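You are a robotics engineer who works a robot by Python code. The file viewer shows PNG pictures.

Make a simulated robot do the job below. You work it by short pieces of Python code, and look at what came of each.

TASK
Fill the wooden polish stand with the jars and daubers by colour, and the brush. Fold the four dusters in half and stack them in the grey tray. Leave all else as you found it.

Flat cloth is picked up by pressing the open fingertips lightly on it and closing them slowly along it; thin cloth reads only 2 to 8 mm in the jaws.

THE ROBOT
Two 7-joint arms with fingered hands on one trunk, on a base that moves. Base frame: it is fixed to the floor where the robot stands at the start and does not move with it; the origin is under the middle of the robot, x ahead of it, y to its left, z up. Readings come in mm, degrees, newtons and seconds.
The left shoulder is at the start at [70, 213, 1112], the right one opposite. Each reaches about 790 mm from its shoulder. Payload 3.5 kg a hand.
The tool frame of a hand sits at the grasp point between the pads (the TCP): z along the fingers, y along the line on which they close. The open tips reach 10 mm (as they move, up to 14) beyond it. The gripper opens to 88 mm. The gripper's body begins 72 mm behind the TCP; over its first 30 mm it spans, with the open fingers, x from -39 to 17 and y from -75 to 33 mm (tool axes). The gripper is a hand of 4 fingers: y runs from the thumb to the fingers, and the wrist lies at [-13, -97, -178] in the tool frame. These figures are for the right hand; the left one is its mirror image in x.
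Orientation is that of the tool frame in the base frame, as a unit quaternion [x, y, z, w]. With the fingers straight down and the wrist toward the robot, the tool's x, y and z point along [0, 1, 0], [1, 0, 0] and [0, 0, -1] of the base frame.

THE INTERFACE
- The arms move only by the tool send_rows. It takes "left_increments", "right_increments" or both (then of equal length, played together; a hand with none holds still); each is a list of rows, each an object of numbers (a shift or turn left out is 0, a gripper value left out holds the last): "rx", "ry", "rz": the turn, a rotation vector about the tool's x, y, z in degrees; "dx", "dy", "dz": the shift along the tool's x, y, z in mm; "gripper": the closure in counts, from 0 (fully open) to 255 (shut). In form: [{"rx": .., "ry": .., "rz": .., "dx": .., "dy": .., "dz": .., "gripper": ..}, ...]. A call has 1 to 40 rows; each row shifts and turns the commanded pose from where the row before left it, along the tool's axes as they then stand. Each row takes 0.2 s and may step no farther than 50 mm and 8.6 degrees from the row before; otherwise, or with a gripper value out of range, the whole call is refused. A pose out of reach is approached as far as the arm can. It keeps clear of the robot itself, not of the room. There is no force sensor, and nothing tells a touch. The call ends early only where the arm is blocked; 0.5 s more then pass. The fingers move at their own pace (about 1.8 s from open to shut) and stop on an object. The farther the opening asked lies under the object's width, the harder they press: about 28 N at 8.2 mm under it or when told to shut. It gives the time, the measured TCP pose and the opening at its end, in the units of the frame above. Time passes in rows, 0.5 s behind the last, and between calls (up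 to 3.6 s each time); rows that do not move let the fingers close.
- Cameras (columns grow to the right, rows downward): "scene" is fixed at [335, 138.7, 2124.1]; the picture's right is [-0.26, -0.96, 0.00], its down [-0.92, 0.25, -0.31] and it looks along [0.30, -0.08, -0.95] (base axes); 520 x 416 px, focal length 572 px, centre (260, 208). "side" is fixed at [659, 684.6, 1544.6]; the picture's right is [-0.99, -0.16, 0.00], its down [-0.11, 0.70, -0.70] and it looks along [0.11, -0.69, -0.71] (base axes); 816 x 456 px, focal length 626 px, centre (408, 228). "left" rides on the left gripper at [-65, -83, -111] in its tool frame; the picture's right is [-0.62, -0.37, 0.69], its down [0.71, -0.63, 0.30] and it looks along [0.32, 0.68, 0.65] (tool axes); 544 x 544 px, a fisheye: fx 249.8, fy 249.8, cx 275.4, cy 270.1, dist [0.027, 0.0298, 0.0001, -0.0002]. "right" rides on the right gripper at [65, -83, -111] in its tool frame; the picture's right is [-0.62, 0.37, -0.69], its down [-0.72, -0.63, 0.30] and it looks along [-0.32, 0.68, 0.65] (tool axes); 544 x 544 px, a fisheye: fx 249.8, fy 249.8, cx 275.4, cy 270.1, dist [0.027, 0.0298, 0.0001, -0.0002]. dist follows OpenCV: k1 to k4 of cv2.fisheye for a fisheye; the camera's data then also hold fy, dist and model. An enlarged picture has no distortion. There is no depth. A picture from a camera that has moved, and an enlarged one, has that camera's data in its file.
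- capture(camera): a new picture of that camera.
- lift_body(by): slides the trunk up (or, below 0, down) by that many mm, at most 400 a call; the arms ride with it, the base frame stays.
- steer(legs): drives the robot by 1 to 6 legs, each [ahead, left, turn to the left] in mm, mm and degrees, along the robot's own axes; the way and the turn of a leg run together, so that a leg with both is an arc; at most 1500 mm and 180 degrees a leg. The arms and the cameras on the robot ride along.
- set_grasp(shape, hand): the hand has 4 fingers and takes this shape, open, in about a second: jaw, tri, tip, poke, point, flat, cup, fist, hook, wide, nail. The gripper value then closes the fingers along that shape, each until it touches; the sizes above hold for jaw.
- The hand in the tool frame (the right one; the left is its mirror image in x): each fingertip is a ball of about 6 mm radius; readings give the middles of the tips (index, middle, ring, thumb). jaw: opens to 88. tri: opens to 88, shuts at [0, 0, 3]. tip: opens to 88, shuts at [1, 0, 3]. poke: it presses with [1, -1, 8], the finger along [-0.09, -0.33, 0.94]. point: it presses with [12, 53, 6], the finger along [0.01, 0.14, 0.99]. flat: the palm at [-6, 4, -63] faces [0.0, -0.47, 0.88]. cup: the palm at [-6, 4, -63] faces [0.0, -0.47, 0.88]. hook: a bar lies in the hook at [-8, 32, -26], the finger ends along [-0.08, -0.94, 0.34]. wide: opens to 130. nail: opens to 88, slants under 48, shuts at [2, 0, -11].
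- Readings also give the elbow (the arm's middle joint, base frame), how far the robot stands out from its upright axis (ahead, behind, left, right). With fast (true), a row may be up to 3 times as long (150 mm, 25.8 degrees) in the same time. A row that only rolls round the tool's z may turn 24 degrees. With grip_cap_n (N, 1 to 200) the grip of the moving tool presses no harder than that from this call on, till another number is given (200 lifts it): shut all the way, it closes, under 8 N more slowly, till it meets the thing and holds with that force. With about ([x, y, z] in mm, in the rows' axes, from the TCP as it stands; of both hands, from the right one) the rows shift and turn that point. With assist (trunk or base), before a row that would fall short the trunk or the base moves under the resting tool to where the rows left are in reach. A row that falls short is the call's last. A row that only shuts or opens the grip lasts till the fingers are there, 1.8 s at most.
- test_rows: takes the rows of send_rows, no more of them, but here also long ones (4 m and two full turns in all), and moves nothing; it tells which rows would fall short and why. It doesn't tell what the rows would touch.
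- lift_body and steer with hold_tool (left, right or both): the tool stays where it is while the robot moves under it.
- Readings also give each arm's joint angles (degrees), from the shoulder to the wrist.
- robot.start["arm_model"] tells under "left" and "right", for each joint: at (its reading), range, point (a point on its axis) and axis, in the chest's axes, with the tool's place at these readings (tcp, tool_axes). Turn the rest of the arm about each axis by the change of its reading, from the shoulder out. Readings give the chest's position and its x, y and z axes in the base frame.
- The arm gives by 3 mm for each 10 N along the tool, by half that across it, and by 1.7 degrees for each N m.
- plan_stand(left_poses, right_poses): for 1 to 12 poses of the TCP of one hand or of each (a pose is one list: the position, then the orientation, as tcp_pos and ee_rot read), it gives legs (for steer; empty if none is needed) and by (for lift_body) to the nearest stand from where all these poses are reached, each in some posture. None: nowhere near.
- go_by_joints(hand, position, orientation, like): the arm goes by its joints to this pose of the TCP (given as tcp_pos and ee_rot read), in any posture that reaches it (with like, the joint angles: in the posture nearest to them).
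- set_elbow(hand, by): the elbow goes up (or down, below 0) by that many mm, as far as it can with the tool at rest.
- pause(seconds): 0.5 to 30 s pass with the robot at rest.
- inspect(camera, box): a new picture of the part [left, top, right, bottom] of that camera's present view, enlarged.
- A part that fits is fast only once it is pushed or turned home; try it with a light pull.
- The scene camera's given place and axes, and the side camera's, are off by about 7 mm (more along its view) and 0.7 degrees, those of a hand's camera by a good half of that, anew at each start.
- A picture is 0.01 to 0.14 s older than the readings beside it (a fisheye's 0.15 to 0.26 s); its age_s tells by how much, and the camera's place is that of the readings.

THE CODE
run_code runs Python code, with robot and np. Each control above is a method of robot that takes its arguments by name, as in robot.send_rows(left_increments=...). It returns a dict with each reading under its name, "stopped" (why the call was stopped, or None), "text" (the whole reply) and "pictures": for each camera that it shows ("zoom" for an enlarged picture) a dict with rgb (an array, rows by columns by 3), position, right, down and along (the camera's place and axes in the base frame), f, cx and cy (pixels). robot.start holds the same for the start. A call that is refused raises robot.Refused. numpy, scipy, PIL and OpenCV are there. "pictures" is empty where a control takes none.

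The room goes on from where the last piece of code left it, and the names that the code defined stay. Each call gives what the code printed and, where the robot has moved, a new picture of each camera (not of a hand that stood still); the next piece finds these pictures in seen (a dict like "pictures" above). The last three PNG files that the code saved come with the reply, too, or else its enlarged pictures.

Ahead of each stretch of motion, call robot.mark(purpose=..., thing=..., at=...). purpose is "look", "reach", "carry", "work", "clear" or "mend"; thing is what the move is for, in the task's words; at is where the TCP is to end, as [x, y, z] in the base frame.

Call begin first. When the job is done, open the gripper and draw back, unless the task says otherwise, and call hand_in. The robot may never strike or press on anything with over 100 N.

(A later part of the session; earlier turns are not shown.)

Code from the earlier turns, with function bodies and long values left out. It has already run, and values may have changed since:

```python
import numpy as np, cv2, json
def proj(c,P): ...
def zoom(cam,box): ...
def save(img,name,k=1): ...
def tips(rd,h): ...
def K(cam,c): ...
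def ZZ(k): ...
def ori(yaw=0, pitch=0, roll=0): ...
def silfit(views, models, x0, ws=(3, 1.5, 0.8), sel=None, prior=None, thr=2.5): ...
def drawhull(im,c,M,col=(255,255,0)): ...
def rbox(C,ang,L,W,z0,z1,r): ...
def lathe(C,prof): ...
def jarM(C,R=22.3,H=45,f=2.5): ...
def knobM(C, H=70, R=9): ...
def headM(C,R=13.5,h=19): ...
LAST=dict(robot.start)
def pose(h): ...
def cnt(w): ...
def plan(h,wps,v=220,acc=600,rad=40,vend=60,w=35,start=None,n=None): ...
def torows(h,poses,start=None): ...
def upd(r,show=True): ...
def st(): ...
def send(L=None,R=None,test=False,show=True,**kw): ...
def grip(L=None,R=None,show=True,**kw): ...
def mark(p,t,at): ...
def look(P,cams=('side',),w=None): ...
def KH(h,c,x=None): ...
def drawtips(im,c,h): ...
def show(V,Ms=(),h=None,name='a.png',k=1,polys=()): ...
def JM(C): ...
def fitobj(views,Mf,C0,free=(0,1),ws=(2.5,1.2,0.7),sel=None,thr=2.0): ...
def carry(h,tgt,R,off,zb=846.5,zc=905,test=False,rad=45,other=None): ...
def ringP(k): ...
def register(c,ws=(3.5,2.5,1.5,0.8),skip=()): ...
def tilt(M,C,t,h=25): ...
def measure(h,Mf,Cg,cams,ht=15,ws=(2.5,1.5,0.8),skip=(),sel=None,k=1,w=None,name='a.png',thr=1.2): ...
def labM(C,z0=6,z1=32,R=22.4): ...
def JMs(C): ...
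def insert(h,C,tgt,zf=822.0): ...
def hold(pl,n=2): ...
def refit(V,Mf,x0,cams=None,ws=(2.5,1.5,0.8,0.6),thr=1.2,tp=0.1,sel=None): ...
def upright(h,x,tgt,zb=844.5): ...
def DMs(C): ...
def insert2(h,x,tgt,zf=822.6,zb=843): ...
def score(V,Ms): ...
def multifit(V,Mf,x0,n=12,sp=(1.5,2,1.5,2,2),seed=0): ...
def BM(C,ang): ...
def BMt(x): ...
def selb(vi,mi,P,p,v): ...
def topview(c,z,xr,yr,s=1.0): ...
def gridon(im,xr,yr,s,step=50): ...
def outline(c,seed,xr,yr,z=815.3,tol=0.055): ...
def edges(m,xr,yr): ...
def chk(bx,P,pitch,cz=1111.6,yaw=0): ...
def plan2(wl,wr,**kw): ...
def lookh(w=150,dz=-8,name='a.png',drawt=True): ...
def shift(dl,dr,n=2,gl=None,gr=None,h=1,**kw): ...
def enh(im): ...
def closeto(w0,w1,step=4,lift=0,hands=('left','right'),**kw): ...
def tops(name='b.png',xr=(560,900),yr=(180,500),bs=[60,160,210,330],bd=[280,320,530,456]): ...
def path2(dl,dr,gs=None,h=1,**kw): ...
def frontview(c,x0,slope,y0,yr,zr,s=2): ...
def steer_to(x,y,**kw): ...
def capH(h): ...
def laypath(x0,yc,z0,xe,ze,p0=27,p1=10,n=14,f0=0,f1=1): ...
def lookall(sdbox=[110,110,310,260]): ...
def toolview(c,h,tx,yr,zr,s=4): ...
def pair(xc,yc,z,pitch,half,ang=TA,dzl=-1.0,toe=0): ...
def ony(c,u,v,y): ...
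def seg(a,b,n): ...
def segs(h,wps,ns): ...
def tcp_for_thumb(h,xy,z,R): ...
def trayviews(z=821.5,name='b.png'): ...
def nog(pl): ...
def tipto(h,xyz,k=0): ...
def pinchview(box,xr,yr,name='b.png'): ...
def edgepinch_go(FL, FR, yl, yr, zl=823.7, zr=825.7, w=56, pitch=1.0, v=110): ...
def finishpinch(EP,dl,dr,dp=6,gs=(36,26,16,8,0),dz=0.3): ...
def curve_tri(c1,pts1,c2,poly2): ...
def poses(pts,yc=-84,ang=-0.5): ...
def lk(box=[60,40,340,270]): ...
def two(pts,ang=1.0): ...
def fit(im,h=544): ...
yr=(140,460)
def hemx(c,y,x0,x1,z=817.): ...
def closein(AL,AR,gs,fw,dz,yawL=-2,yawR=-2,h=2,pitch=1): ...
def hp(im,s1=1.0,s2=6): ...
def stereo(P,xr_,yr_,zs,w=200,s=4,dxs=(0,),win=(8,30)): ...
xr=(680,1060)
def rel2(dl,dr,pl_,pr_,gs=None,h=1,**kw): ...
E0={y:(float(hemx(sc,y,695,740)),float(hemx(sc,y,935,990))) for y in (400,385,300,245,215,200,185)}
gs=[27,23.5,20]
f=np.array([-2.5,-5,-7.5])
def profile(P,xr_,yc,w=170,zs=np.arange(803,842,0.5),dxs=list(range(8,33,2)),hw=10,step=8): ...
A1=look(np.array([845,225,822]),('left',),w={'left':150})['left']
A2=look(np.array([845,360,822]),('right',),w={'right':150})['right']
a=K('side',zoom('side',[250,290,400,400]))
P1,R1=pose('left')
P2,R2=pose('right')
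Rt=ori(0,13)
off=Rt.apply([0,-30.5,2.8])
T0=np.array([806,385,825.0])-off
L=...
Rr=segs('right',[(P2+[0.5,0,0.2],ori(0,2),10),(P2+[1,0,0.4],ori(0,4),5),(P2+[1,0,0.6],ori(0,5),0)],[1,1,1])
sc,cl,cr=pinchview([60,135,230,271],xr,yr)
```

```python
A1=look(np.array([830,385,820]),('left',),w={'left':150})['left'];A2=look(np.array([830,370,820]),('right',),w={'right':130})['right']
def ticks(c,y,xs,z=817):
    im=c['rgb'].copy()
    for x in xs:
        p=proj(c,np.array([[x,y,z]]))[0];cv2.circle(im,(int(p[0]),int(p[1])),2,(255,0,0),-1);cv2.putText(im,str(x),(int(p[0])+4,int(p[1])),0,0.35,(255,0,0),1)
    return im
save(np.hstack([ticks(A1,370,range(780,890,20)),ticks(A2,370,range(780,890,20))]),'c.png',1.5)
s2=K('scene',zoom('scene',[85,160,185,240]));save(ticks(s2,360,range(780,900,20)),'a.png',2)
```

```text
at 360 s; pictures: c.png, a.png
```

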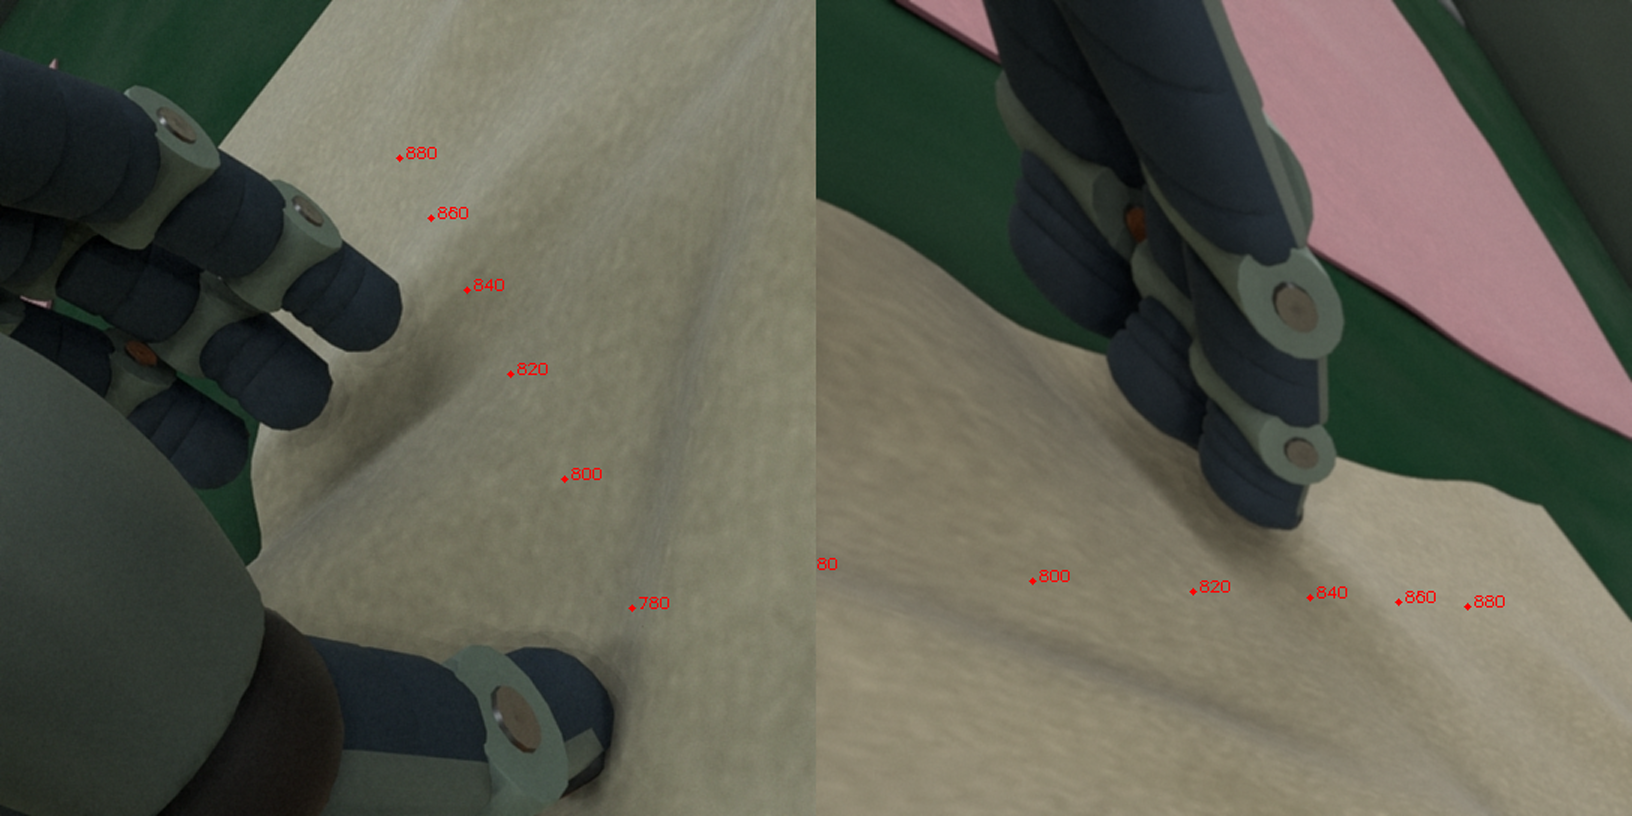

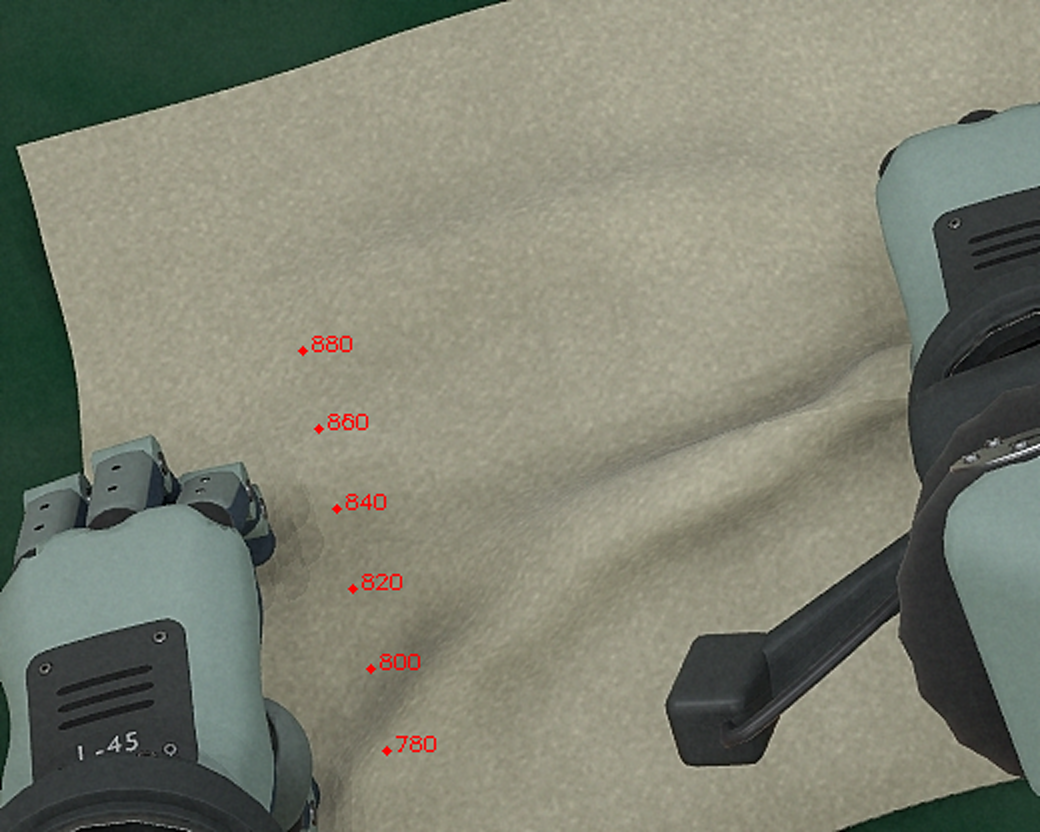

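```python
mark('mend','cream duster',[841,386,824])
P1,R1=pose('left')
A=np.array([841.5,386,825.5]);Ra=ori(0,2.5)
L=segs('left',[(P1+[0,0,9],None,46),(A+[-14,0,22],ori(0,7),32),(A+[0,0,12],Ra,27),(A,Ra,27)],[1,2,2,2])
send(hold(L,1),grip_cap_n=20)
print(tips(LAST,'left').round(1).tolist())
sc=K('scene',zoom('scene',[60,135,230,271]));print({y:(float(hemx(sc,y,695,760)),float(hemx(sc,y,915,990))) for y in (400,385,370)})
A1=look(np.array([835,385,820]),('left',),w={'left':150})['left'];A2=look(np.array([835,370,820]),('right',),w={'right':130})['right']
save(np.hstack([ticks(A1,360,range(780,890,20)),ticks(A2,360,range(780,890,20))]),'c.png',1.5)
```

```text
left [840.1 385.5 827.9] yaw/pitch/roll [-0.17  2.43  0.17] w 25.7 q [115   8  36  92  35  16  -7]
right [835.8 198.3 827.8] yaw/pitch/roll [0.08 4.62 0.08] w 5.5 q [121  -3  21  95  22  15   4]
t 362.1 base [244.7, 293.4, -0.6] chest [246.4, 295.7, 1111.6]
left rows 8 err [-1.4 -0.5  2.4]
[[859.0, 380.5, 824.9], [859.6, 395.2, 825.9], [859.9, 408.6, 829.4], [819.8, 386.0, 823.9]]
{400: (716.0, 949.0), 385: (719.0, 949.0), 370: (721.5, 949.5)}
at 362 s; pictures: scene, left, side, c.png
```

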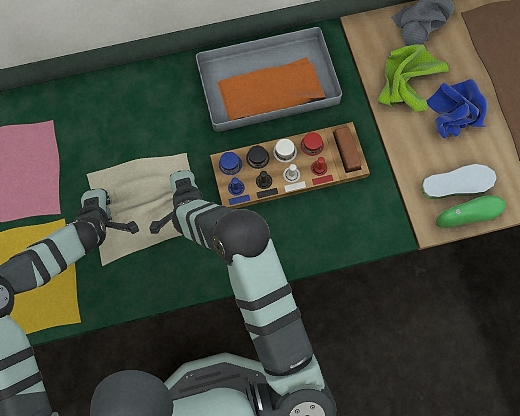

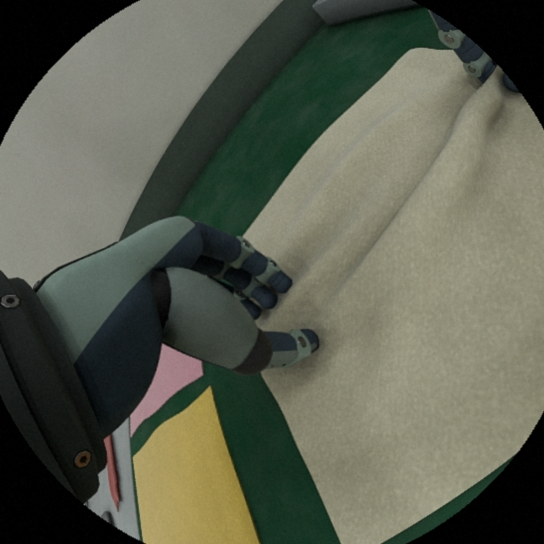

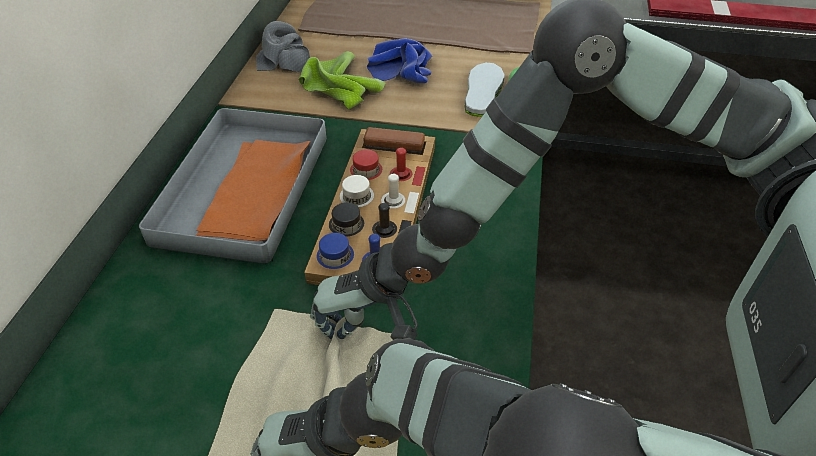

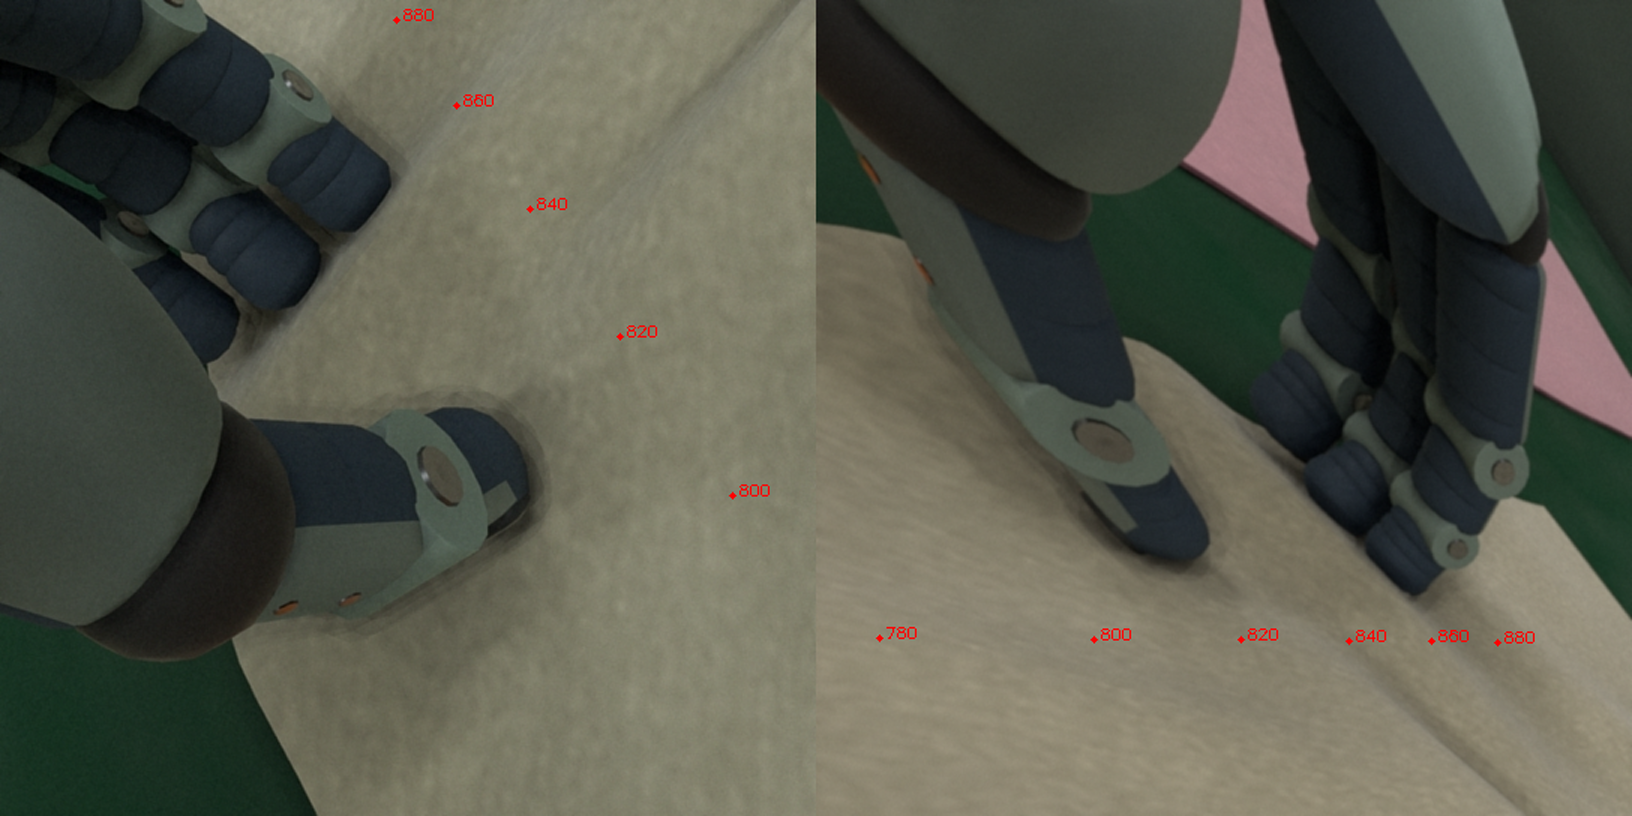

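```python
P1,R1=pose('left')
L=segs('left',[(P1+[0,0,0],ori(0,2.2),23),(P1+[0,0,0],ori(0,2.5),19),(P1+[0,0,0],ori(0,3),15),(P1+[0,0,0.2],ori(0,3.6),11),(P1+[0,0,0.4],ori(0,4.4),6),(P1+[0,0,0.7],ori(0,5),0)],[1]*6)
send(hold(L,2),grip_cap_n=20)
print(tips(LAST,'left').round(1).tolist())
sc,cl,cr=pinchview([60,135,230,271],xr,yr);print({y:(float(hemx(sc,y,695,770)),float(hemx(sc,y,915,990))) for y in (400,385,370,300,235,215,200)})
V=lookh(w=150,dz=-6,name='c.png',drawt=False)
```

```text
left [841.3 385.3 826.2] yaw/pitch/roll [-0.23  5.11 -0.23] w 6.5 q [115   9  36  94  34  20  -6]
right [835.9 198.3 827.9] yaw/pitch/roll [0.08 4.62 0.08] w 5.5 q [121  -3  21  95  22  15   4]
t 364.2 base [244.7, 293.4, -0.6] chest [246.9, 295.8, 1111.5]
left rows 8 err [ 1.2 -0.2 -2.4]
[[850.1, 381.1, 824.3], [847.6, 394.5, 824.6], [845.7, 407.8, 825.4], [840.1, 383.9, 827.4]]
{400: (719.5, 931.5), 385: (722.0, 932.5), 370: (724.0, 934.0), 300: (729.0, 943.0), 235: (735.0, 937.5), 215: (724.0, 935.5), 200: (708.0, 935.0)}
at 364 s; pictures: scene, left, side, b.png, c.png
```

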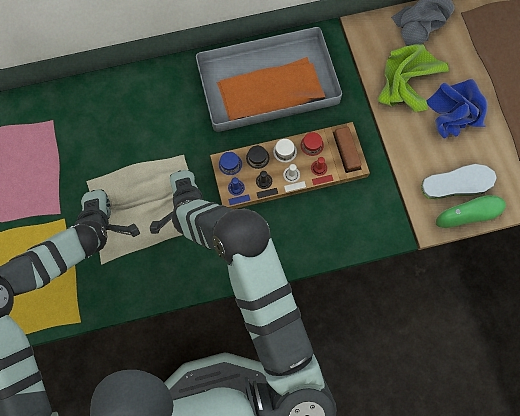

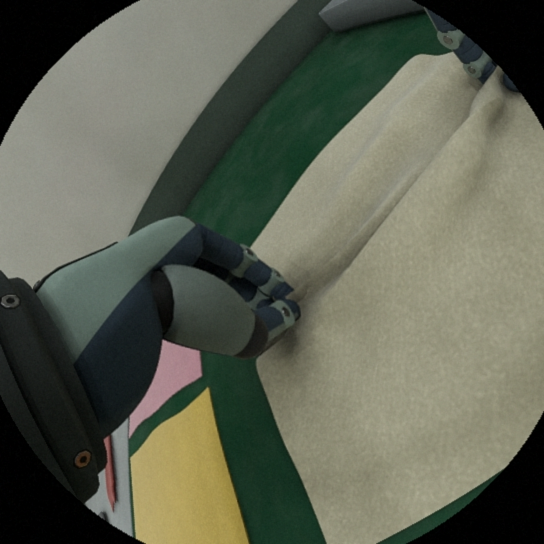

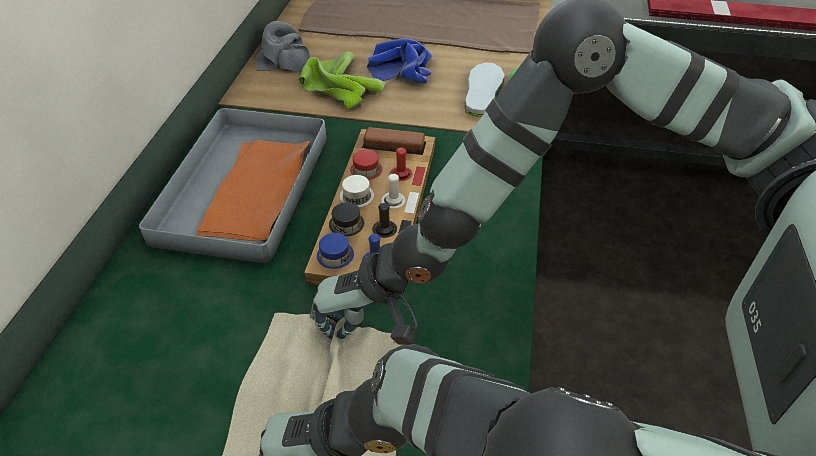

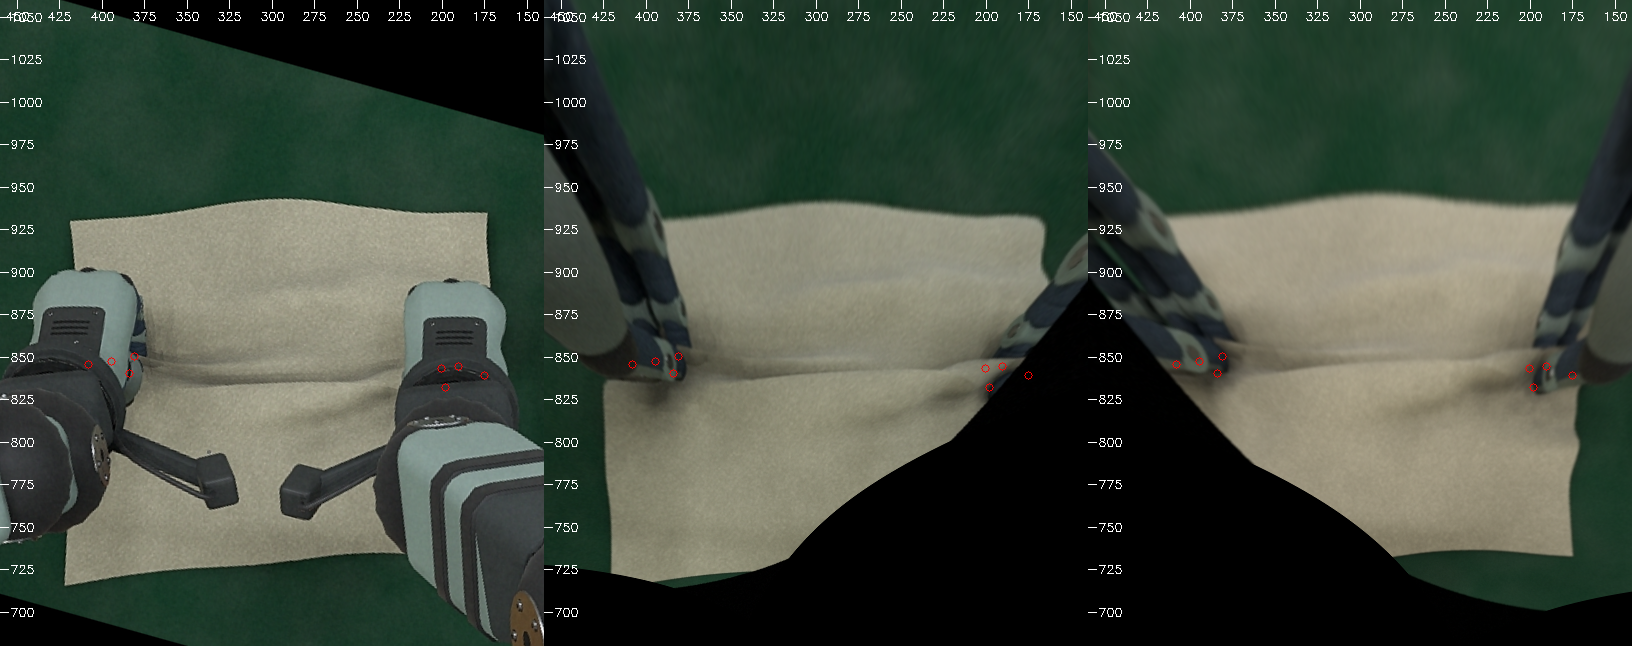

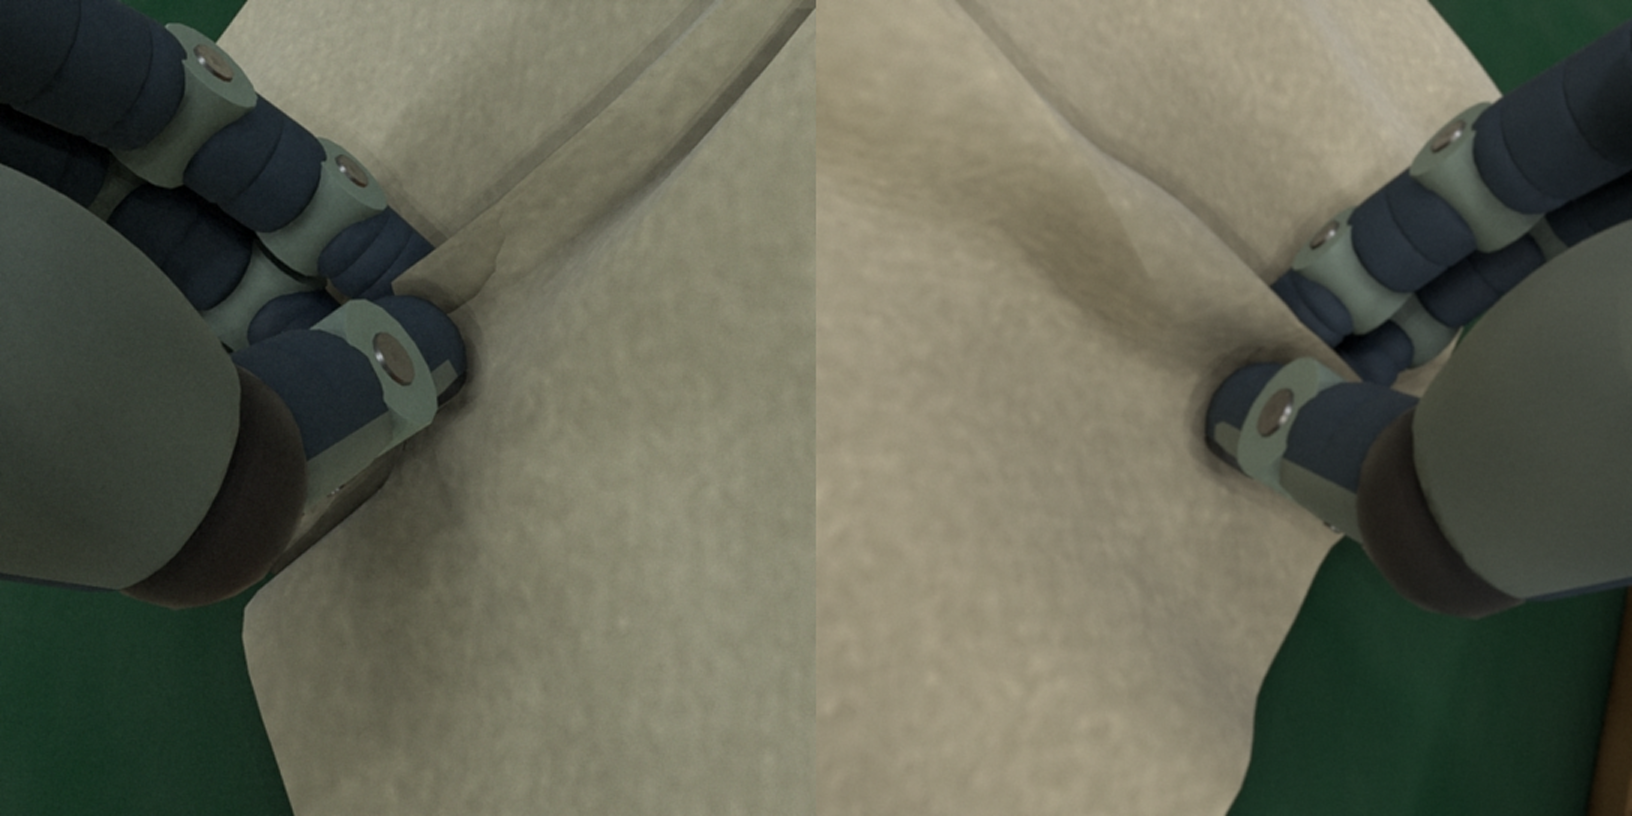

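```python
mark('mend','cream duster',[965,386,833])
P1,R1=pose('left')
Rt=ori(0,11);off=Rt.apply([0,-30.5,2.8])
T0=np.array([903,386,824.6])-off
L=segs('left',[(P1+[0,0,3],None,18),(P1+[4,0,22],ori(0,7),34),(T0+[-10,0,16],Rt,48),(T0,Rt,48),(T0,Rt,48),(T0+[37,0,0],Rt,48)],[2,1,3,2,1,4])
send(hold(L,1),grip_cap_n=20)
print(tips(LAST,'left').round(1).tolist())
sc,cl,cr=pinchview([60,135,230,271],xr,yr);print({y:(float(hemx(sc,y,695,770)),float(hemx(sc,y,915,990))) for y in (400,385,370,350,300,235,215,200)})
```

```text
left [968.1 387.4 832.2] yaw/pitch/roll [ 0.13 10.63  0.4 ] w 48.6 q [102   0  32  54  26   4 -17]
right [835.9 198.3 827.9] yaw/pitch/roll [0.08 4.62 0.08] w 5.5 q [121  -3  21  95  22  15   5]
t 367.6 base [244.7, 293.4, -0.6] chest [246.8, 295.8, 1111.5]
left rows 14 err [-1.31  1.4  -0.97]
[[998.2, 382.2, 835.0], [997.7, 396.5, 834.7], [999.0, 410.3, 836.5], [936.6, 387.4, 824.5]]
{400: (719.5, 977.0), 385: (722.0, 918.5), 370: (724.0, 960.0), 350: (726.0, 958.5), 300: (729.0, 956.0), 235: (735.0, 942.5), 215: (724.0, 938.5), 200: (708.0, 936.5)}
at 368 s; pictures: scene, left, side, b.png
```

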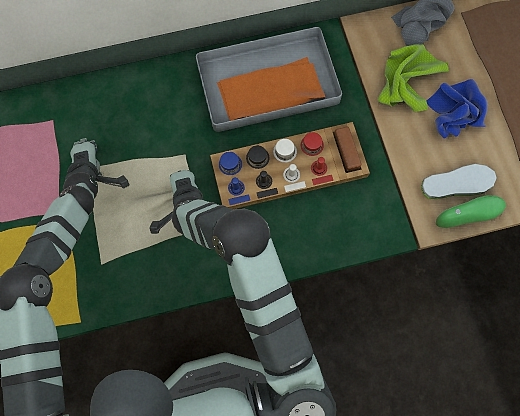

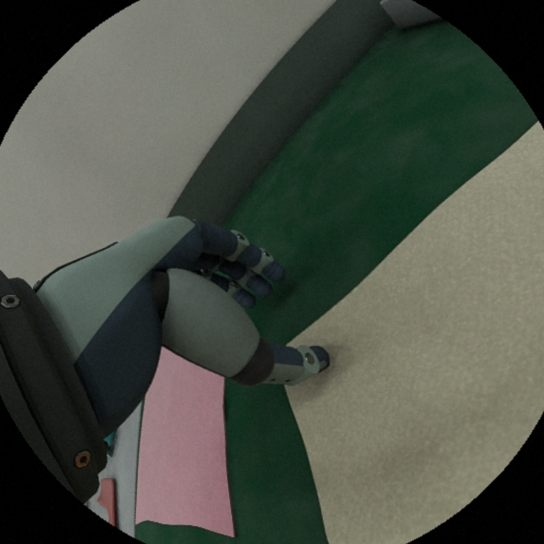

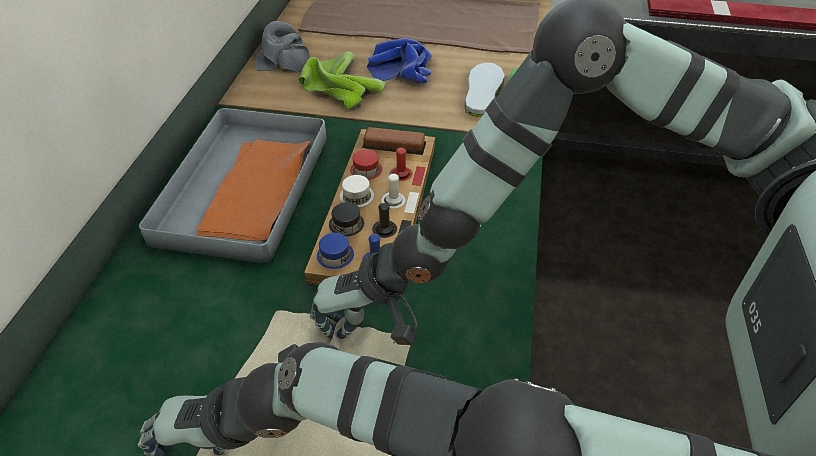

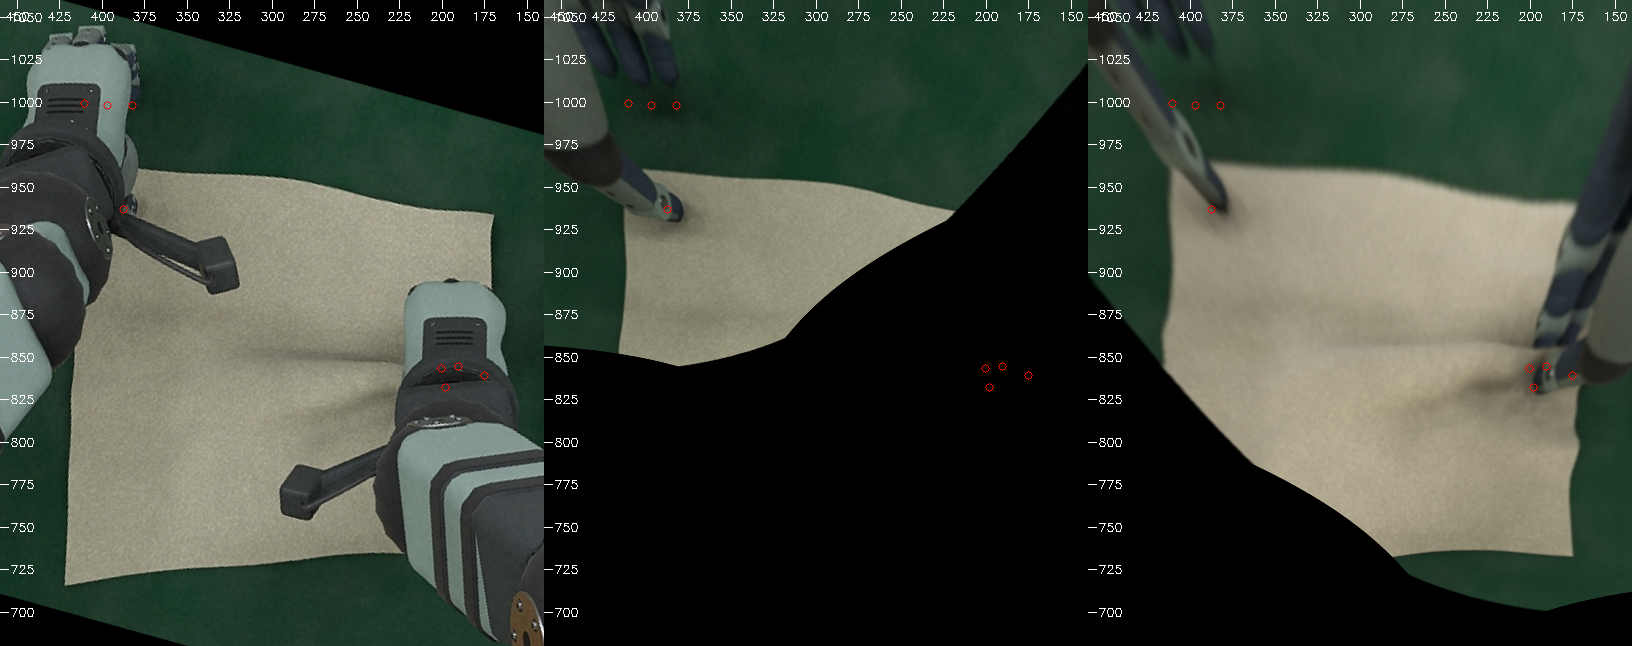

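```python
mark('reach','cream duster',[842,386,824])
P1,R1=pose('left')
A=np.array([842,386,825.2]);Ra=ori(0,2.0)
L=segs('left',[(P1+[0,0,9],None,46),(A+[20,0,22],ori(0,5),30),(A+[0,0,11],Ra,26),(A,Ra,26)],[1,3,2,2])
send(hold(L,1),grip_cap_n=20)
print(tips(LAST,'left').round(1).tolist())
sc=K('scene',zoom('scene',[60,135,230,271]));print({y:(float(hemx(sc,y,695,760)),float(hemx(sc,y,915,990))) for y in (400,385,370)})
P1,R1=pose('left')
L=segs('left',[(P1+[-3,0,0],ori(0,2.2),22.5),(P1+[-6,0,0],ori(0,2.5),19),(P1+[-9,0,0],ori(0,2.8),15.5),(P1+[-11,0,0],ori(0,3),12)],[1]*4)
send(hold(L,2),grip_cap_n=20)
print(tips(LAST,'left').round(1).tolist())
sc,cl,cr=pinchview([60,135,230,271],xr,yr);print({y:(float(hemx(sc,y,695,770)),float(hemx(sc,y,915,990))) for y in (400,385,370,300,235,215,200)})
A1=look(np.array([835,385,820]),('left',),w={'left':150})['left'];A2=look(np.array([835,370,820]),('right',),w={'right':130})['right']
save(np.hstack([ticks(A1,360,range(780,890,20)),ticks(A2,360,range(780,890,20))]),'c.png',1.5)
```

```text
left [843.  385.3 827. ] yaw/pitch/roll [ 0.33  2.51 -0.09] w 25.2 q [114   8  37  91  35  16  -7]
right [835.9 198.3 827.8] yaw/pitch/roll [0.08 4.62 0.08] w 5.5 q [121  -3  21  95  22  15   4]
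t 369.9 base [244.7, 293.4, -0.6] chest [246.7, 295.9, 1111.6]
left rows 9 err [ 1.  -0.7  1.8]
[[862.2, 380.1, 824.1], [862.1, 394.0, 824.2], [862.3, 408.4, 827.7], [826.1, 385.0, 824.7]]
{400: (719.5, 962.5), 385: (722.0, 961.5), 370: (724.0, 960.5)}
left [832.9 385.6 826.5] yaw/pitch/roll [-0.16  2.92 -0.16] w 11.7 q [115   9  37  94  35  18  -6]
right [835.9 198.3 827.8] yaw/pitch/roll [-0.    4.45  0.08] w 5.5 q [121  -3  21  95  22  15   5]
t 371.6 base [244.7, 293.4, -0.6] chest [247.1, 296.1, 1111.9]
left rows 6 err [ 0.9  0.3 -0.5]
[[845.7, 380.3, 823.3], [845.1, 395.0, 824.7], [844.8, 408.6, 826.5], [823.8, 385.7, 825.1]]
{400: (719.5, 962.5), 385: (722.0, 961.5), 370: (724.0, 960.5), 300: (729.0, 957.0), 235: (735.0, 943.0), 215: (724.0, 939.0), 200: (708.0, 937.0)}
at 372 s; pictures: scene, left, side, b.png, c.png
```

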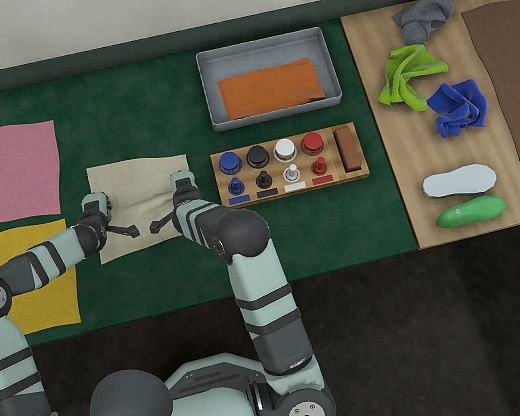

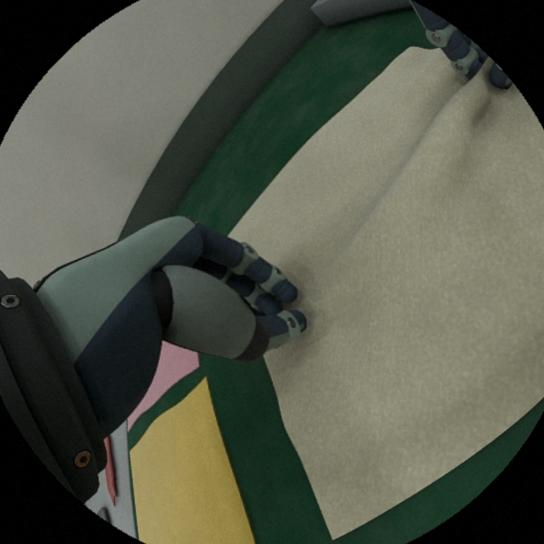

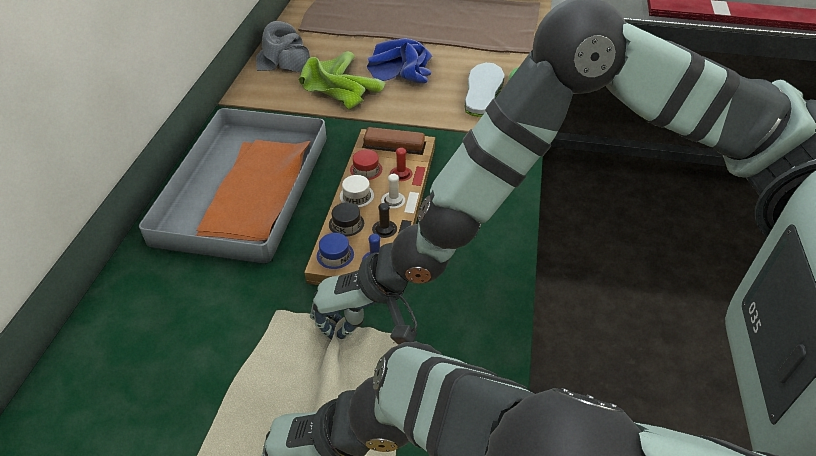

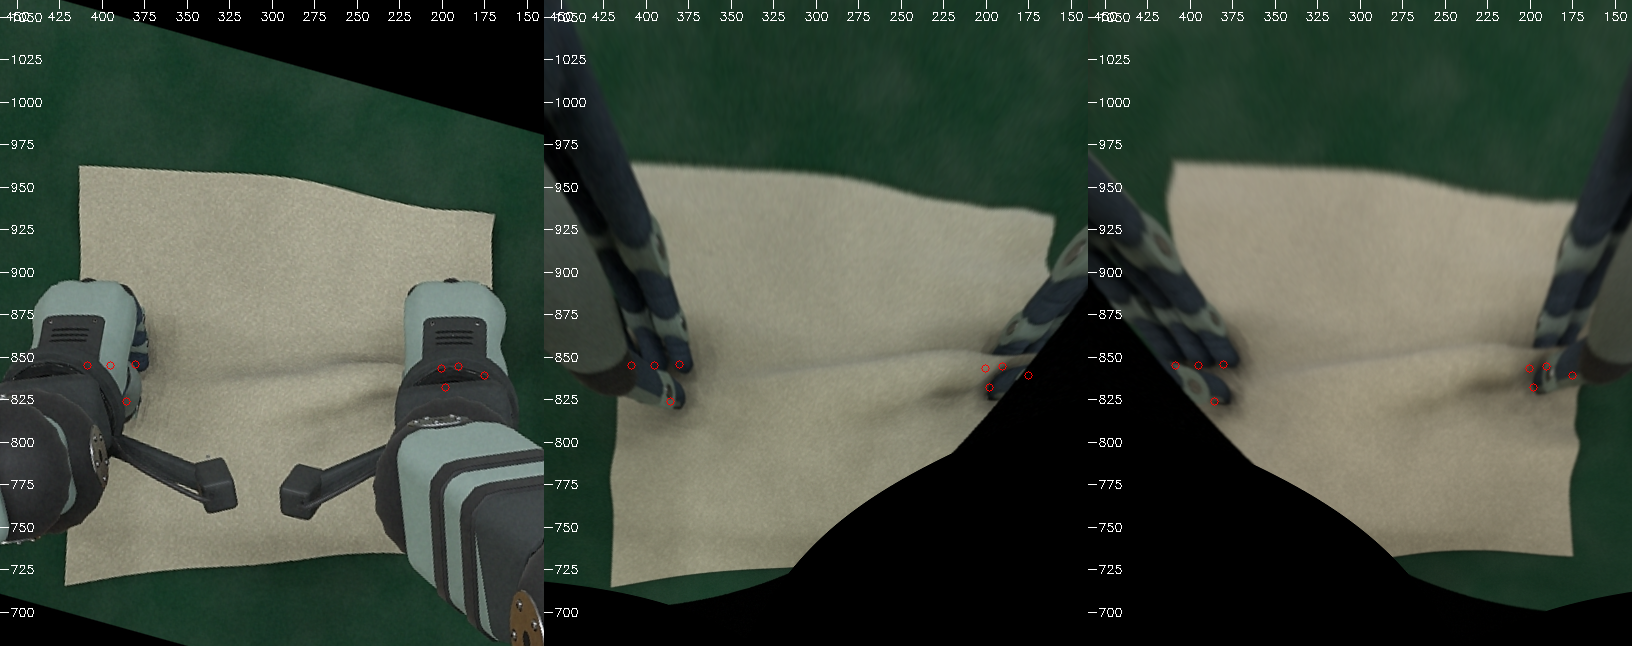

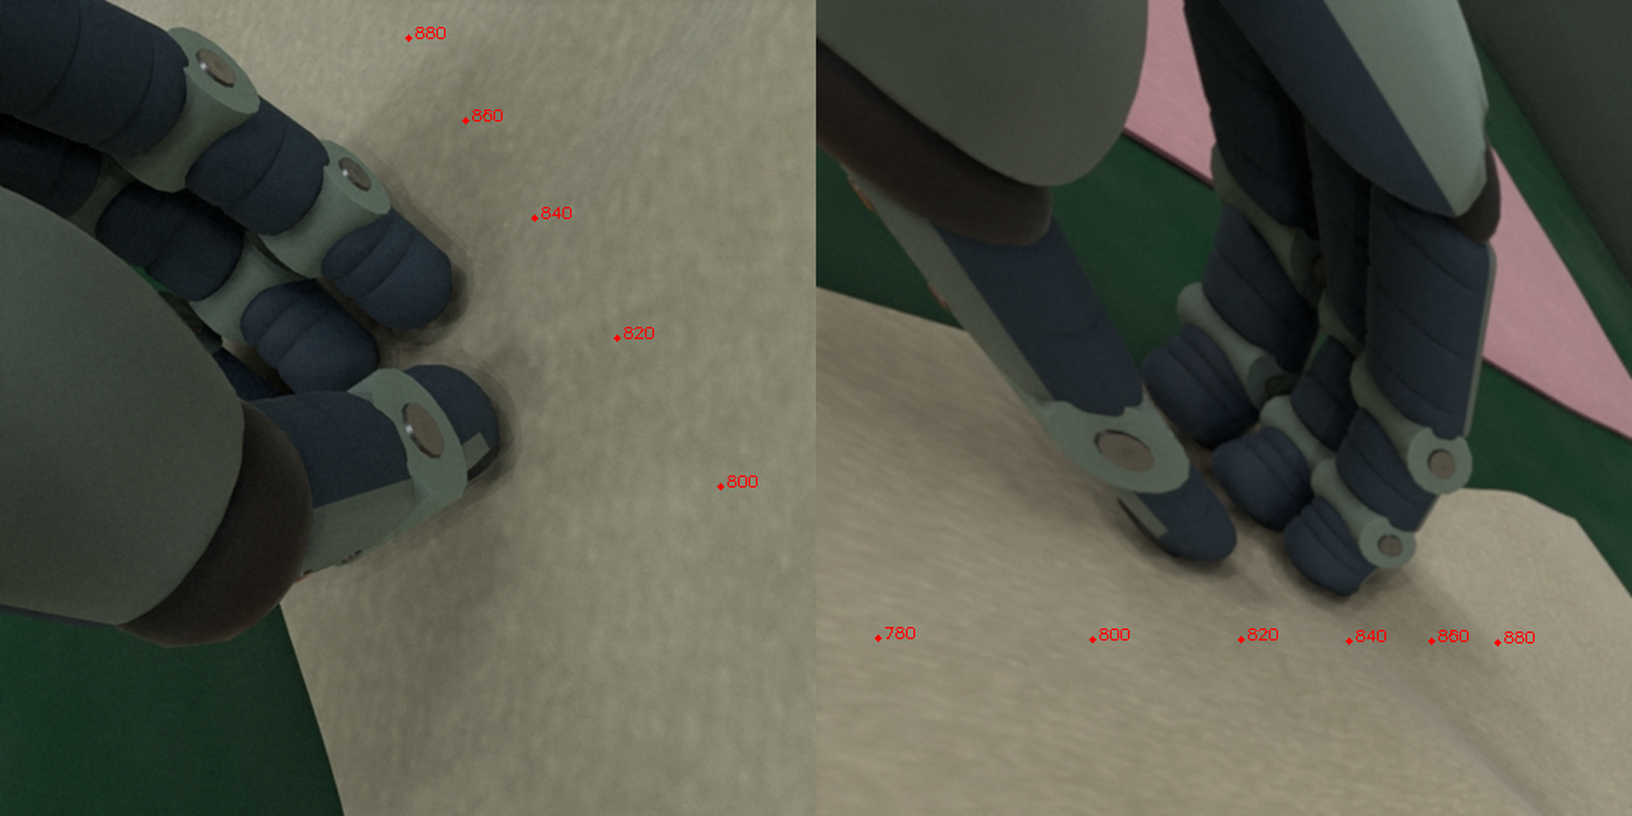

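```python
mark('mend','cream duster',[886,386,828])
P1,R1=pose('left')
Rt=ori(0,4);off=Rt.apply([0,-34.5,3.0])
T0=np.array([831,386,824.4])-off     # command sits about 2.7 under the reading
L=segs('left',[(P1+[4,0,9],None,28),(T0+[-6,0,12],Rt,50),(T0+[0,0,8],Rt,56),(T0,Rt,56),(T0,Rt,56),(T0+[23,0,0],Rt,56)],[1,2,1,2,1,4])
send(hold(L,1),grip_cap_n=20)
print(tips(LAST,'left').round(1).tolist())
sc,cl,cr=pinchview([60,135,230,271],xr,yr);print({y:(float(hemx(sc,y,695,770)),float(hemx(sc,y,935,990))) for y in (400,385,370,350,300,235,215,200)})
A1=look(np.array([860,385,820]),('left',),w={'left':150})['left'];A2=look(np.array([860,370,820]),('right',),w={'right':130})['right']
save(np.hstack([ticks(A1,360,range(800,910,20)),ticks(A2,360,range(800,910,20))]),'c.png',1.5)
```

```text
left [885.3 385.9 828. ] yaw/pitch/roll [-0.08  3.41 -0.16] w 54.3 q [111   6  35  79  32  10 -12]
right [835.9 198.3 827.9] yaw/pitch/roll [0.08 4.62 0.08] w 5.5 q [121  -3  21  95  22  15   4]
t 374.5 base [244.7, 293.4, -0.6] chest [246.6, 296.1, 1111.9]
left rows 12 err [-2.91 -0.1  -1.8 ]
[[919.2, 380.8, 827.1], [919.1, 394.4, 827.0], [918.9, 409.3, 830.2], [849.4, 385.7, 823.8]]
{400: (725.5, 960.5), 385: (727.5, 959.0), 370: (728.5, 959.0), 350: (729.5, 958.5), 300: (730.0, 957.0), 235: (735.0, 943.0), 215: (723.5, 939.0), 200: (707.5, 937.0)}
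at 374 s; pictures: scene, left, side, b.png, c.png
```

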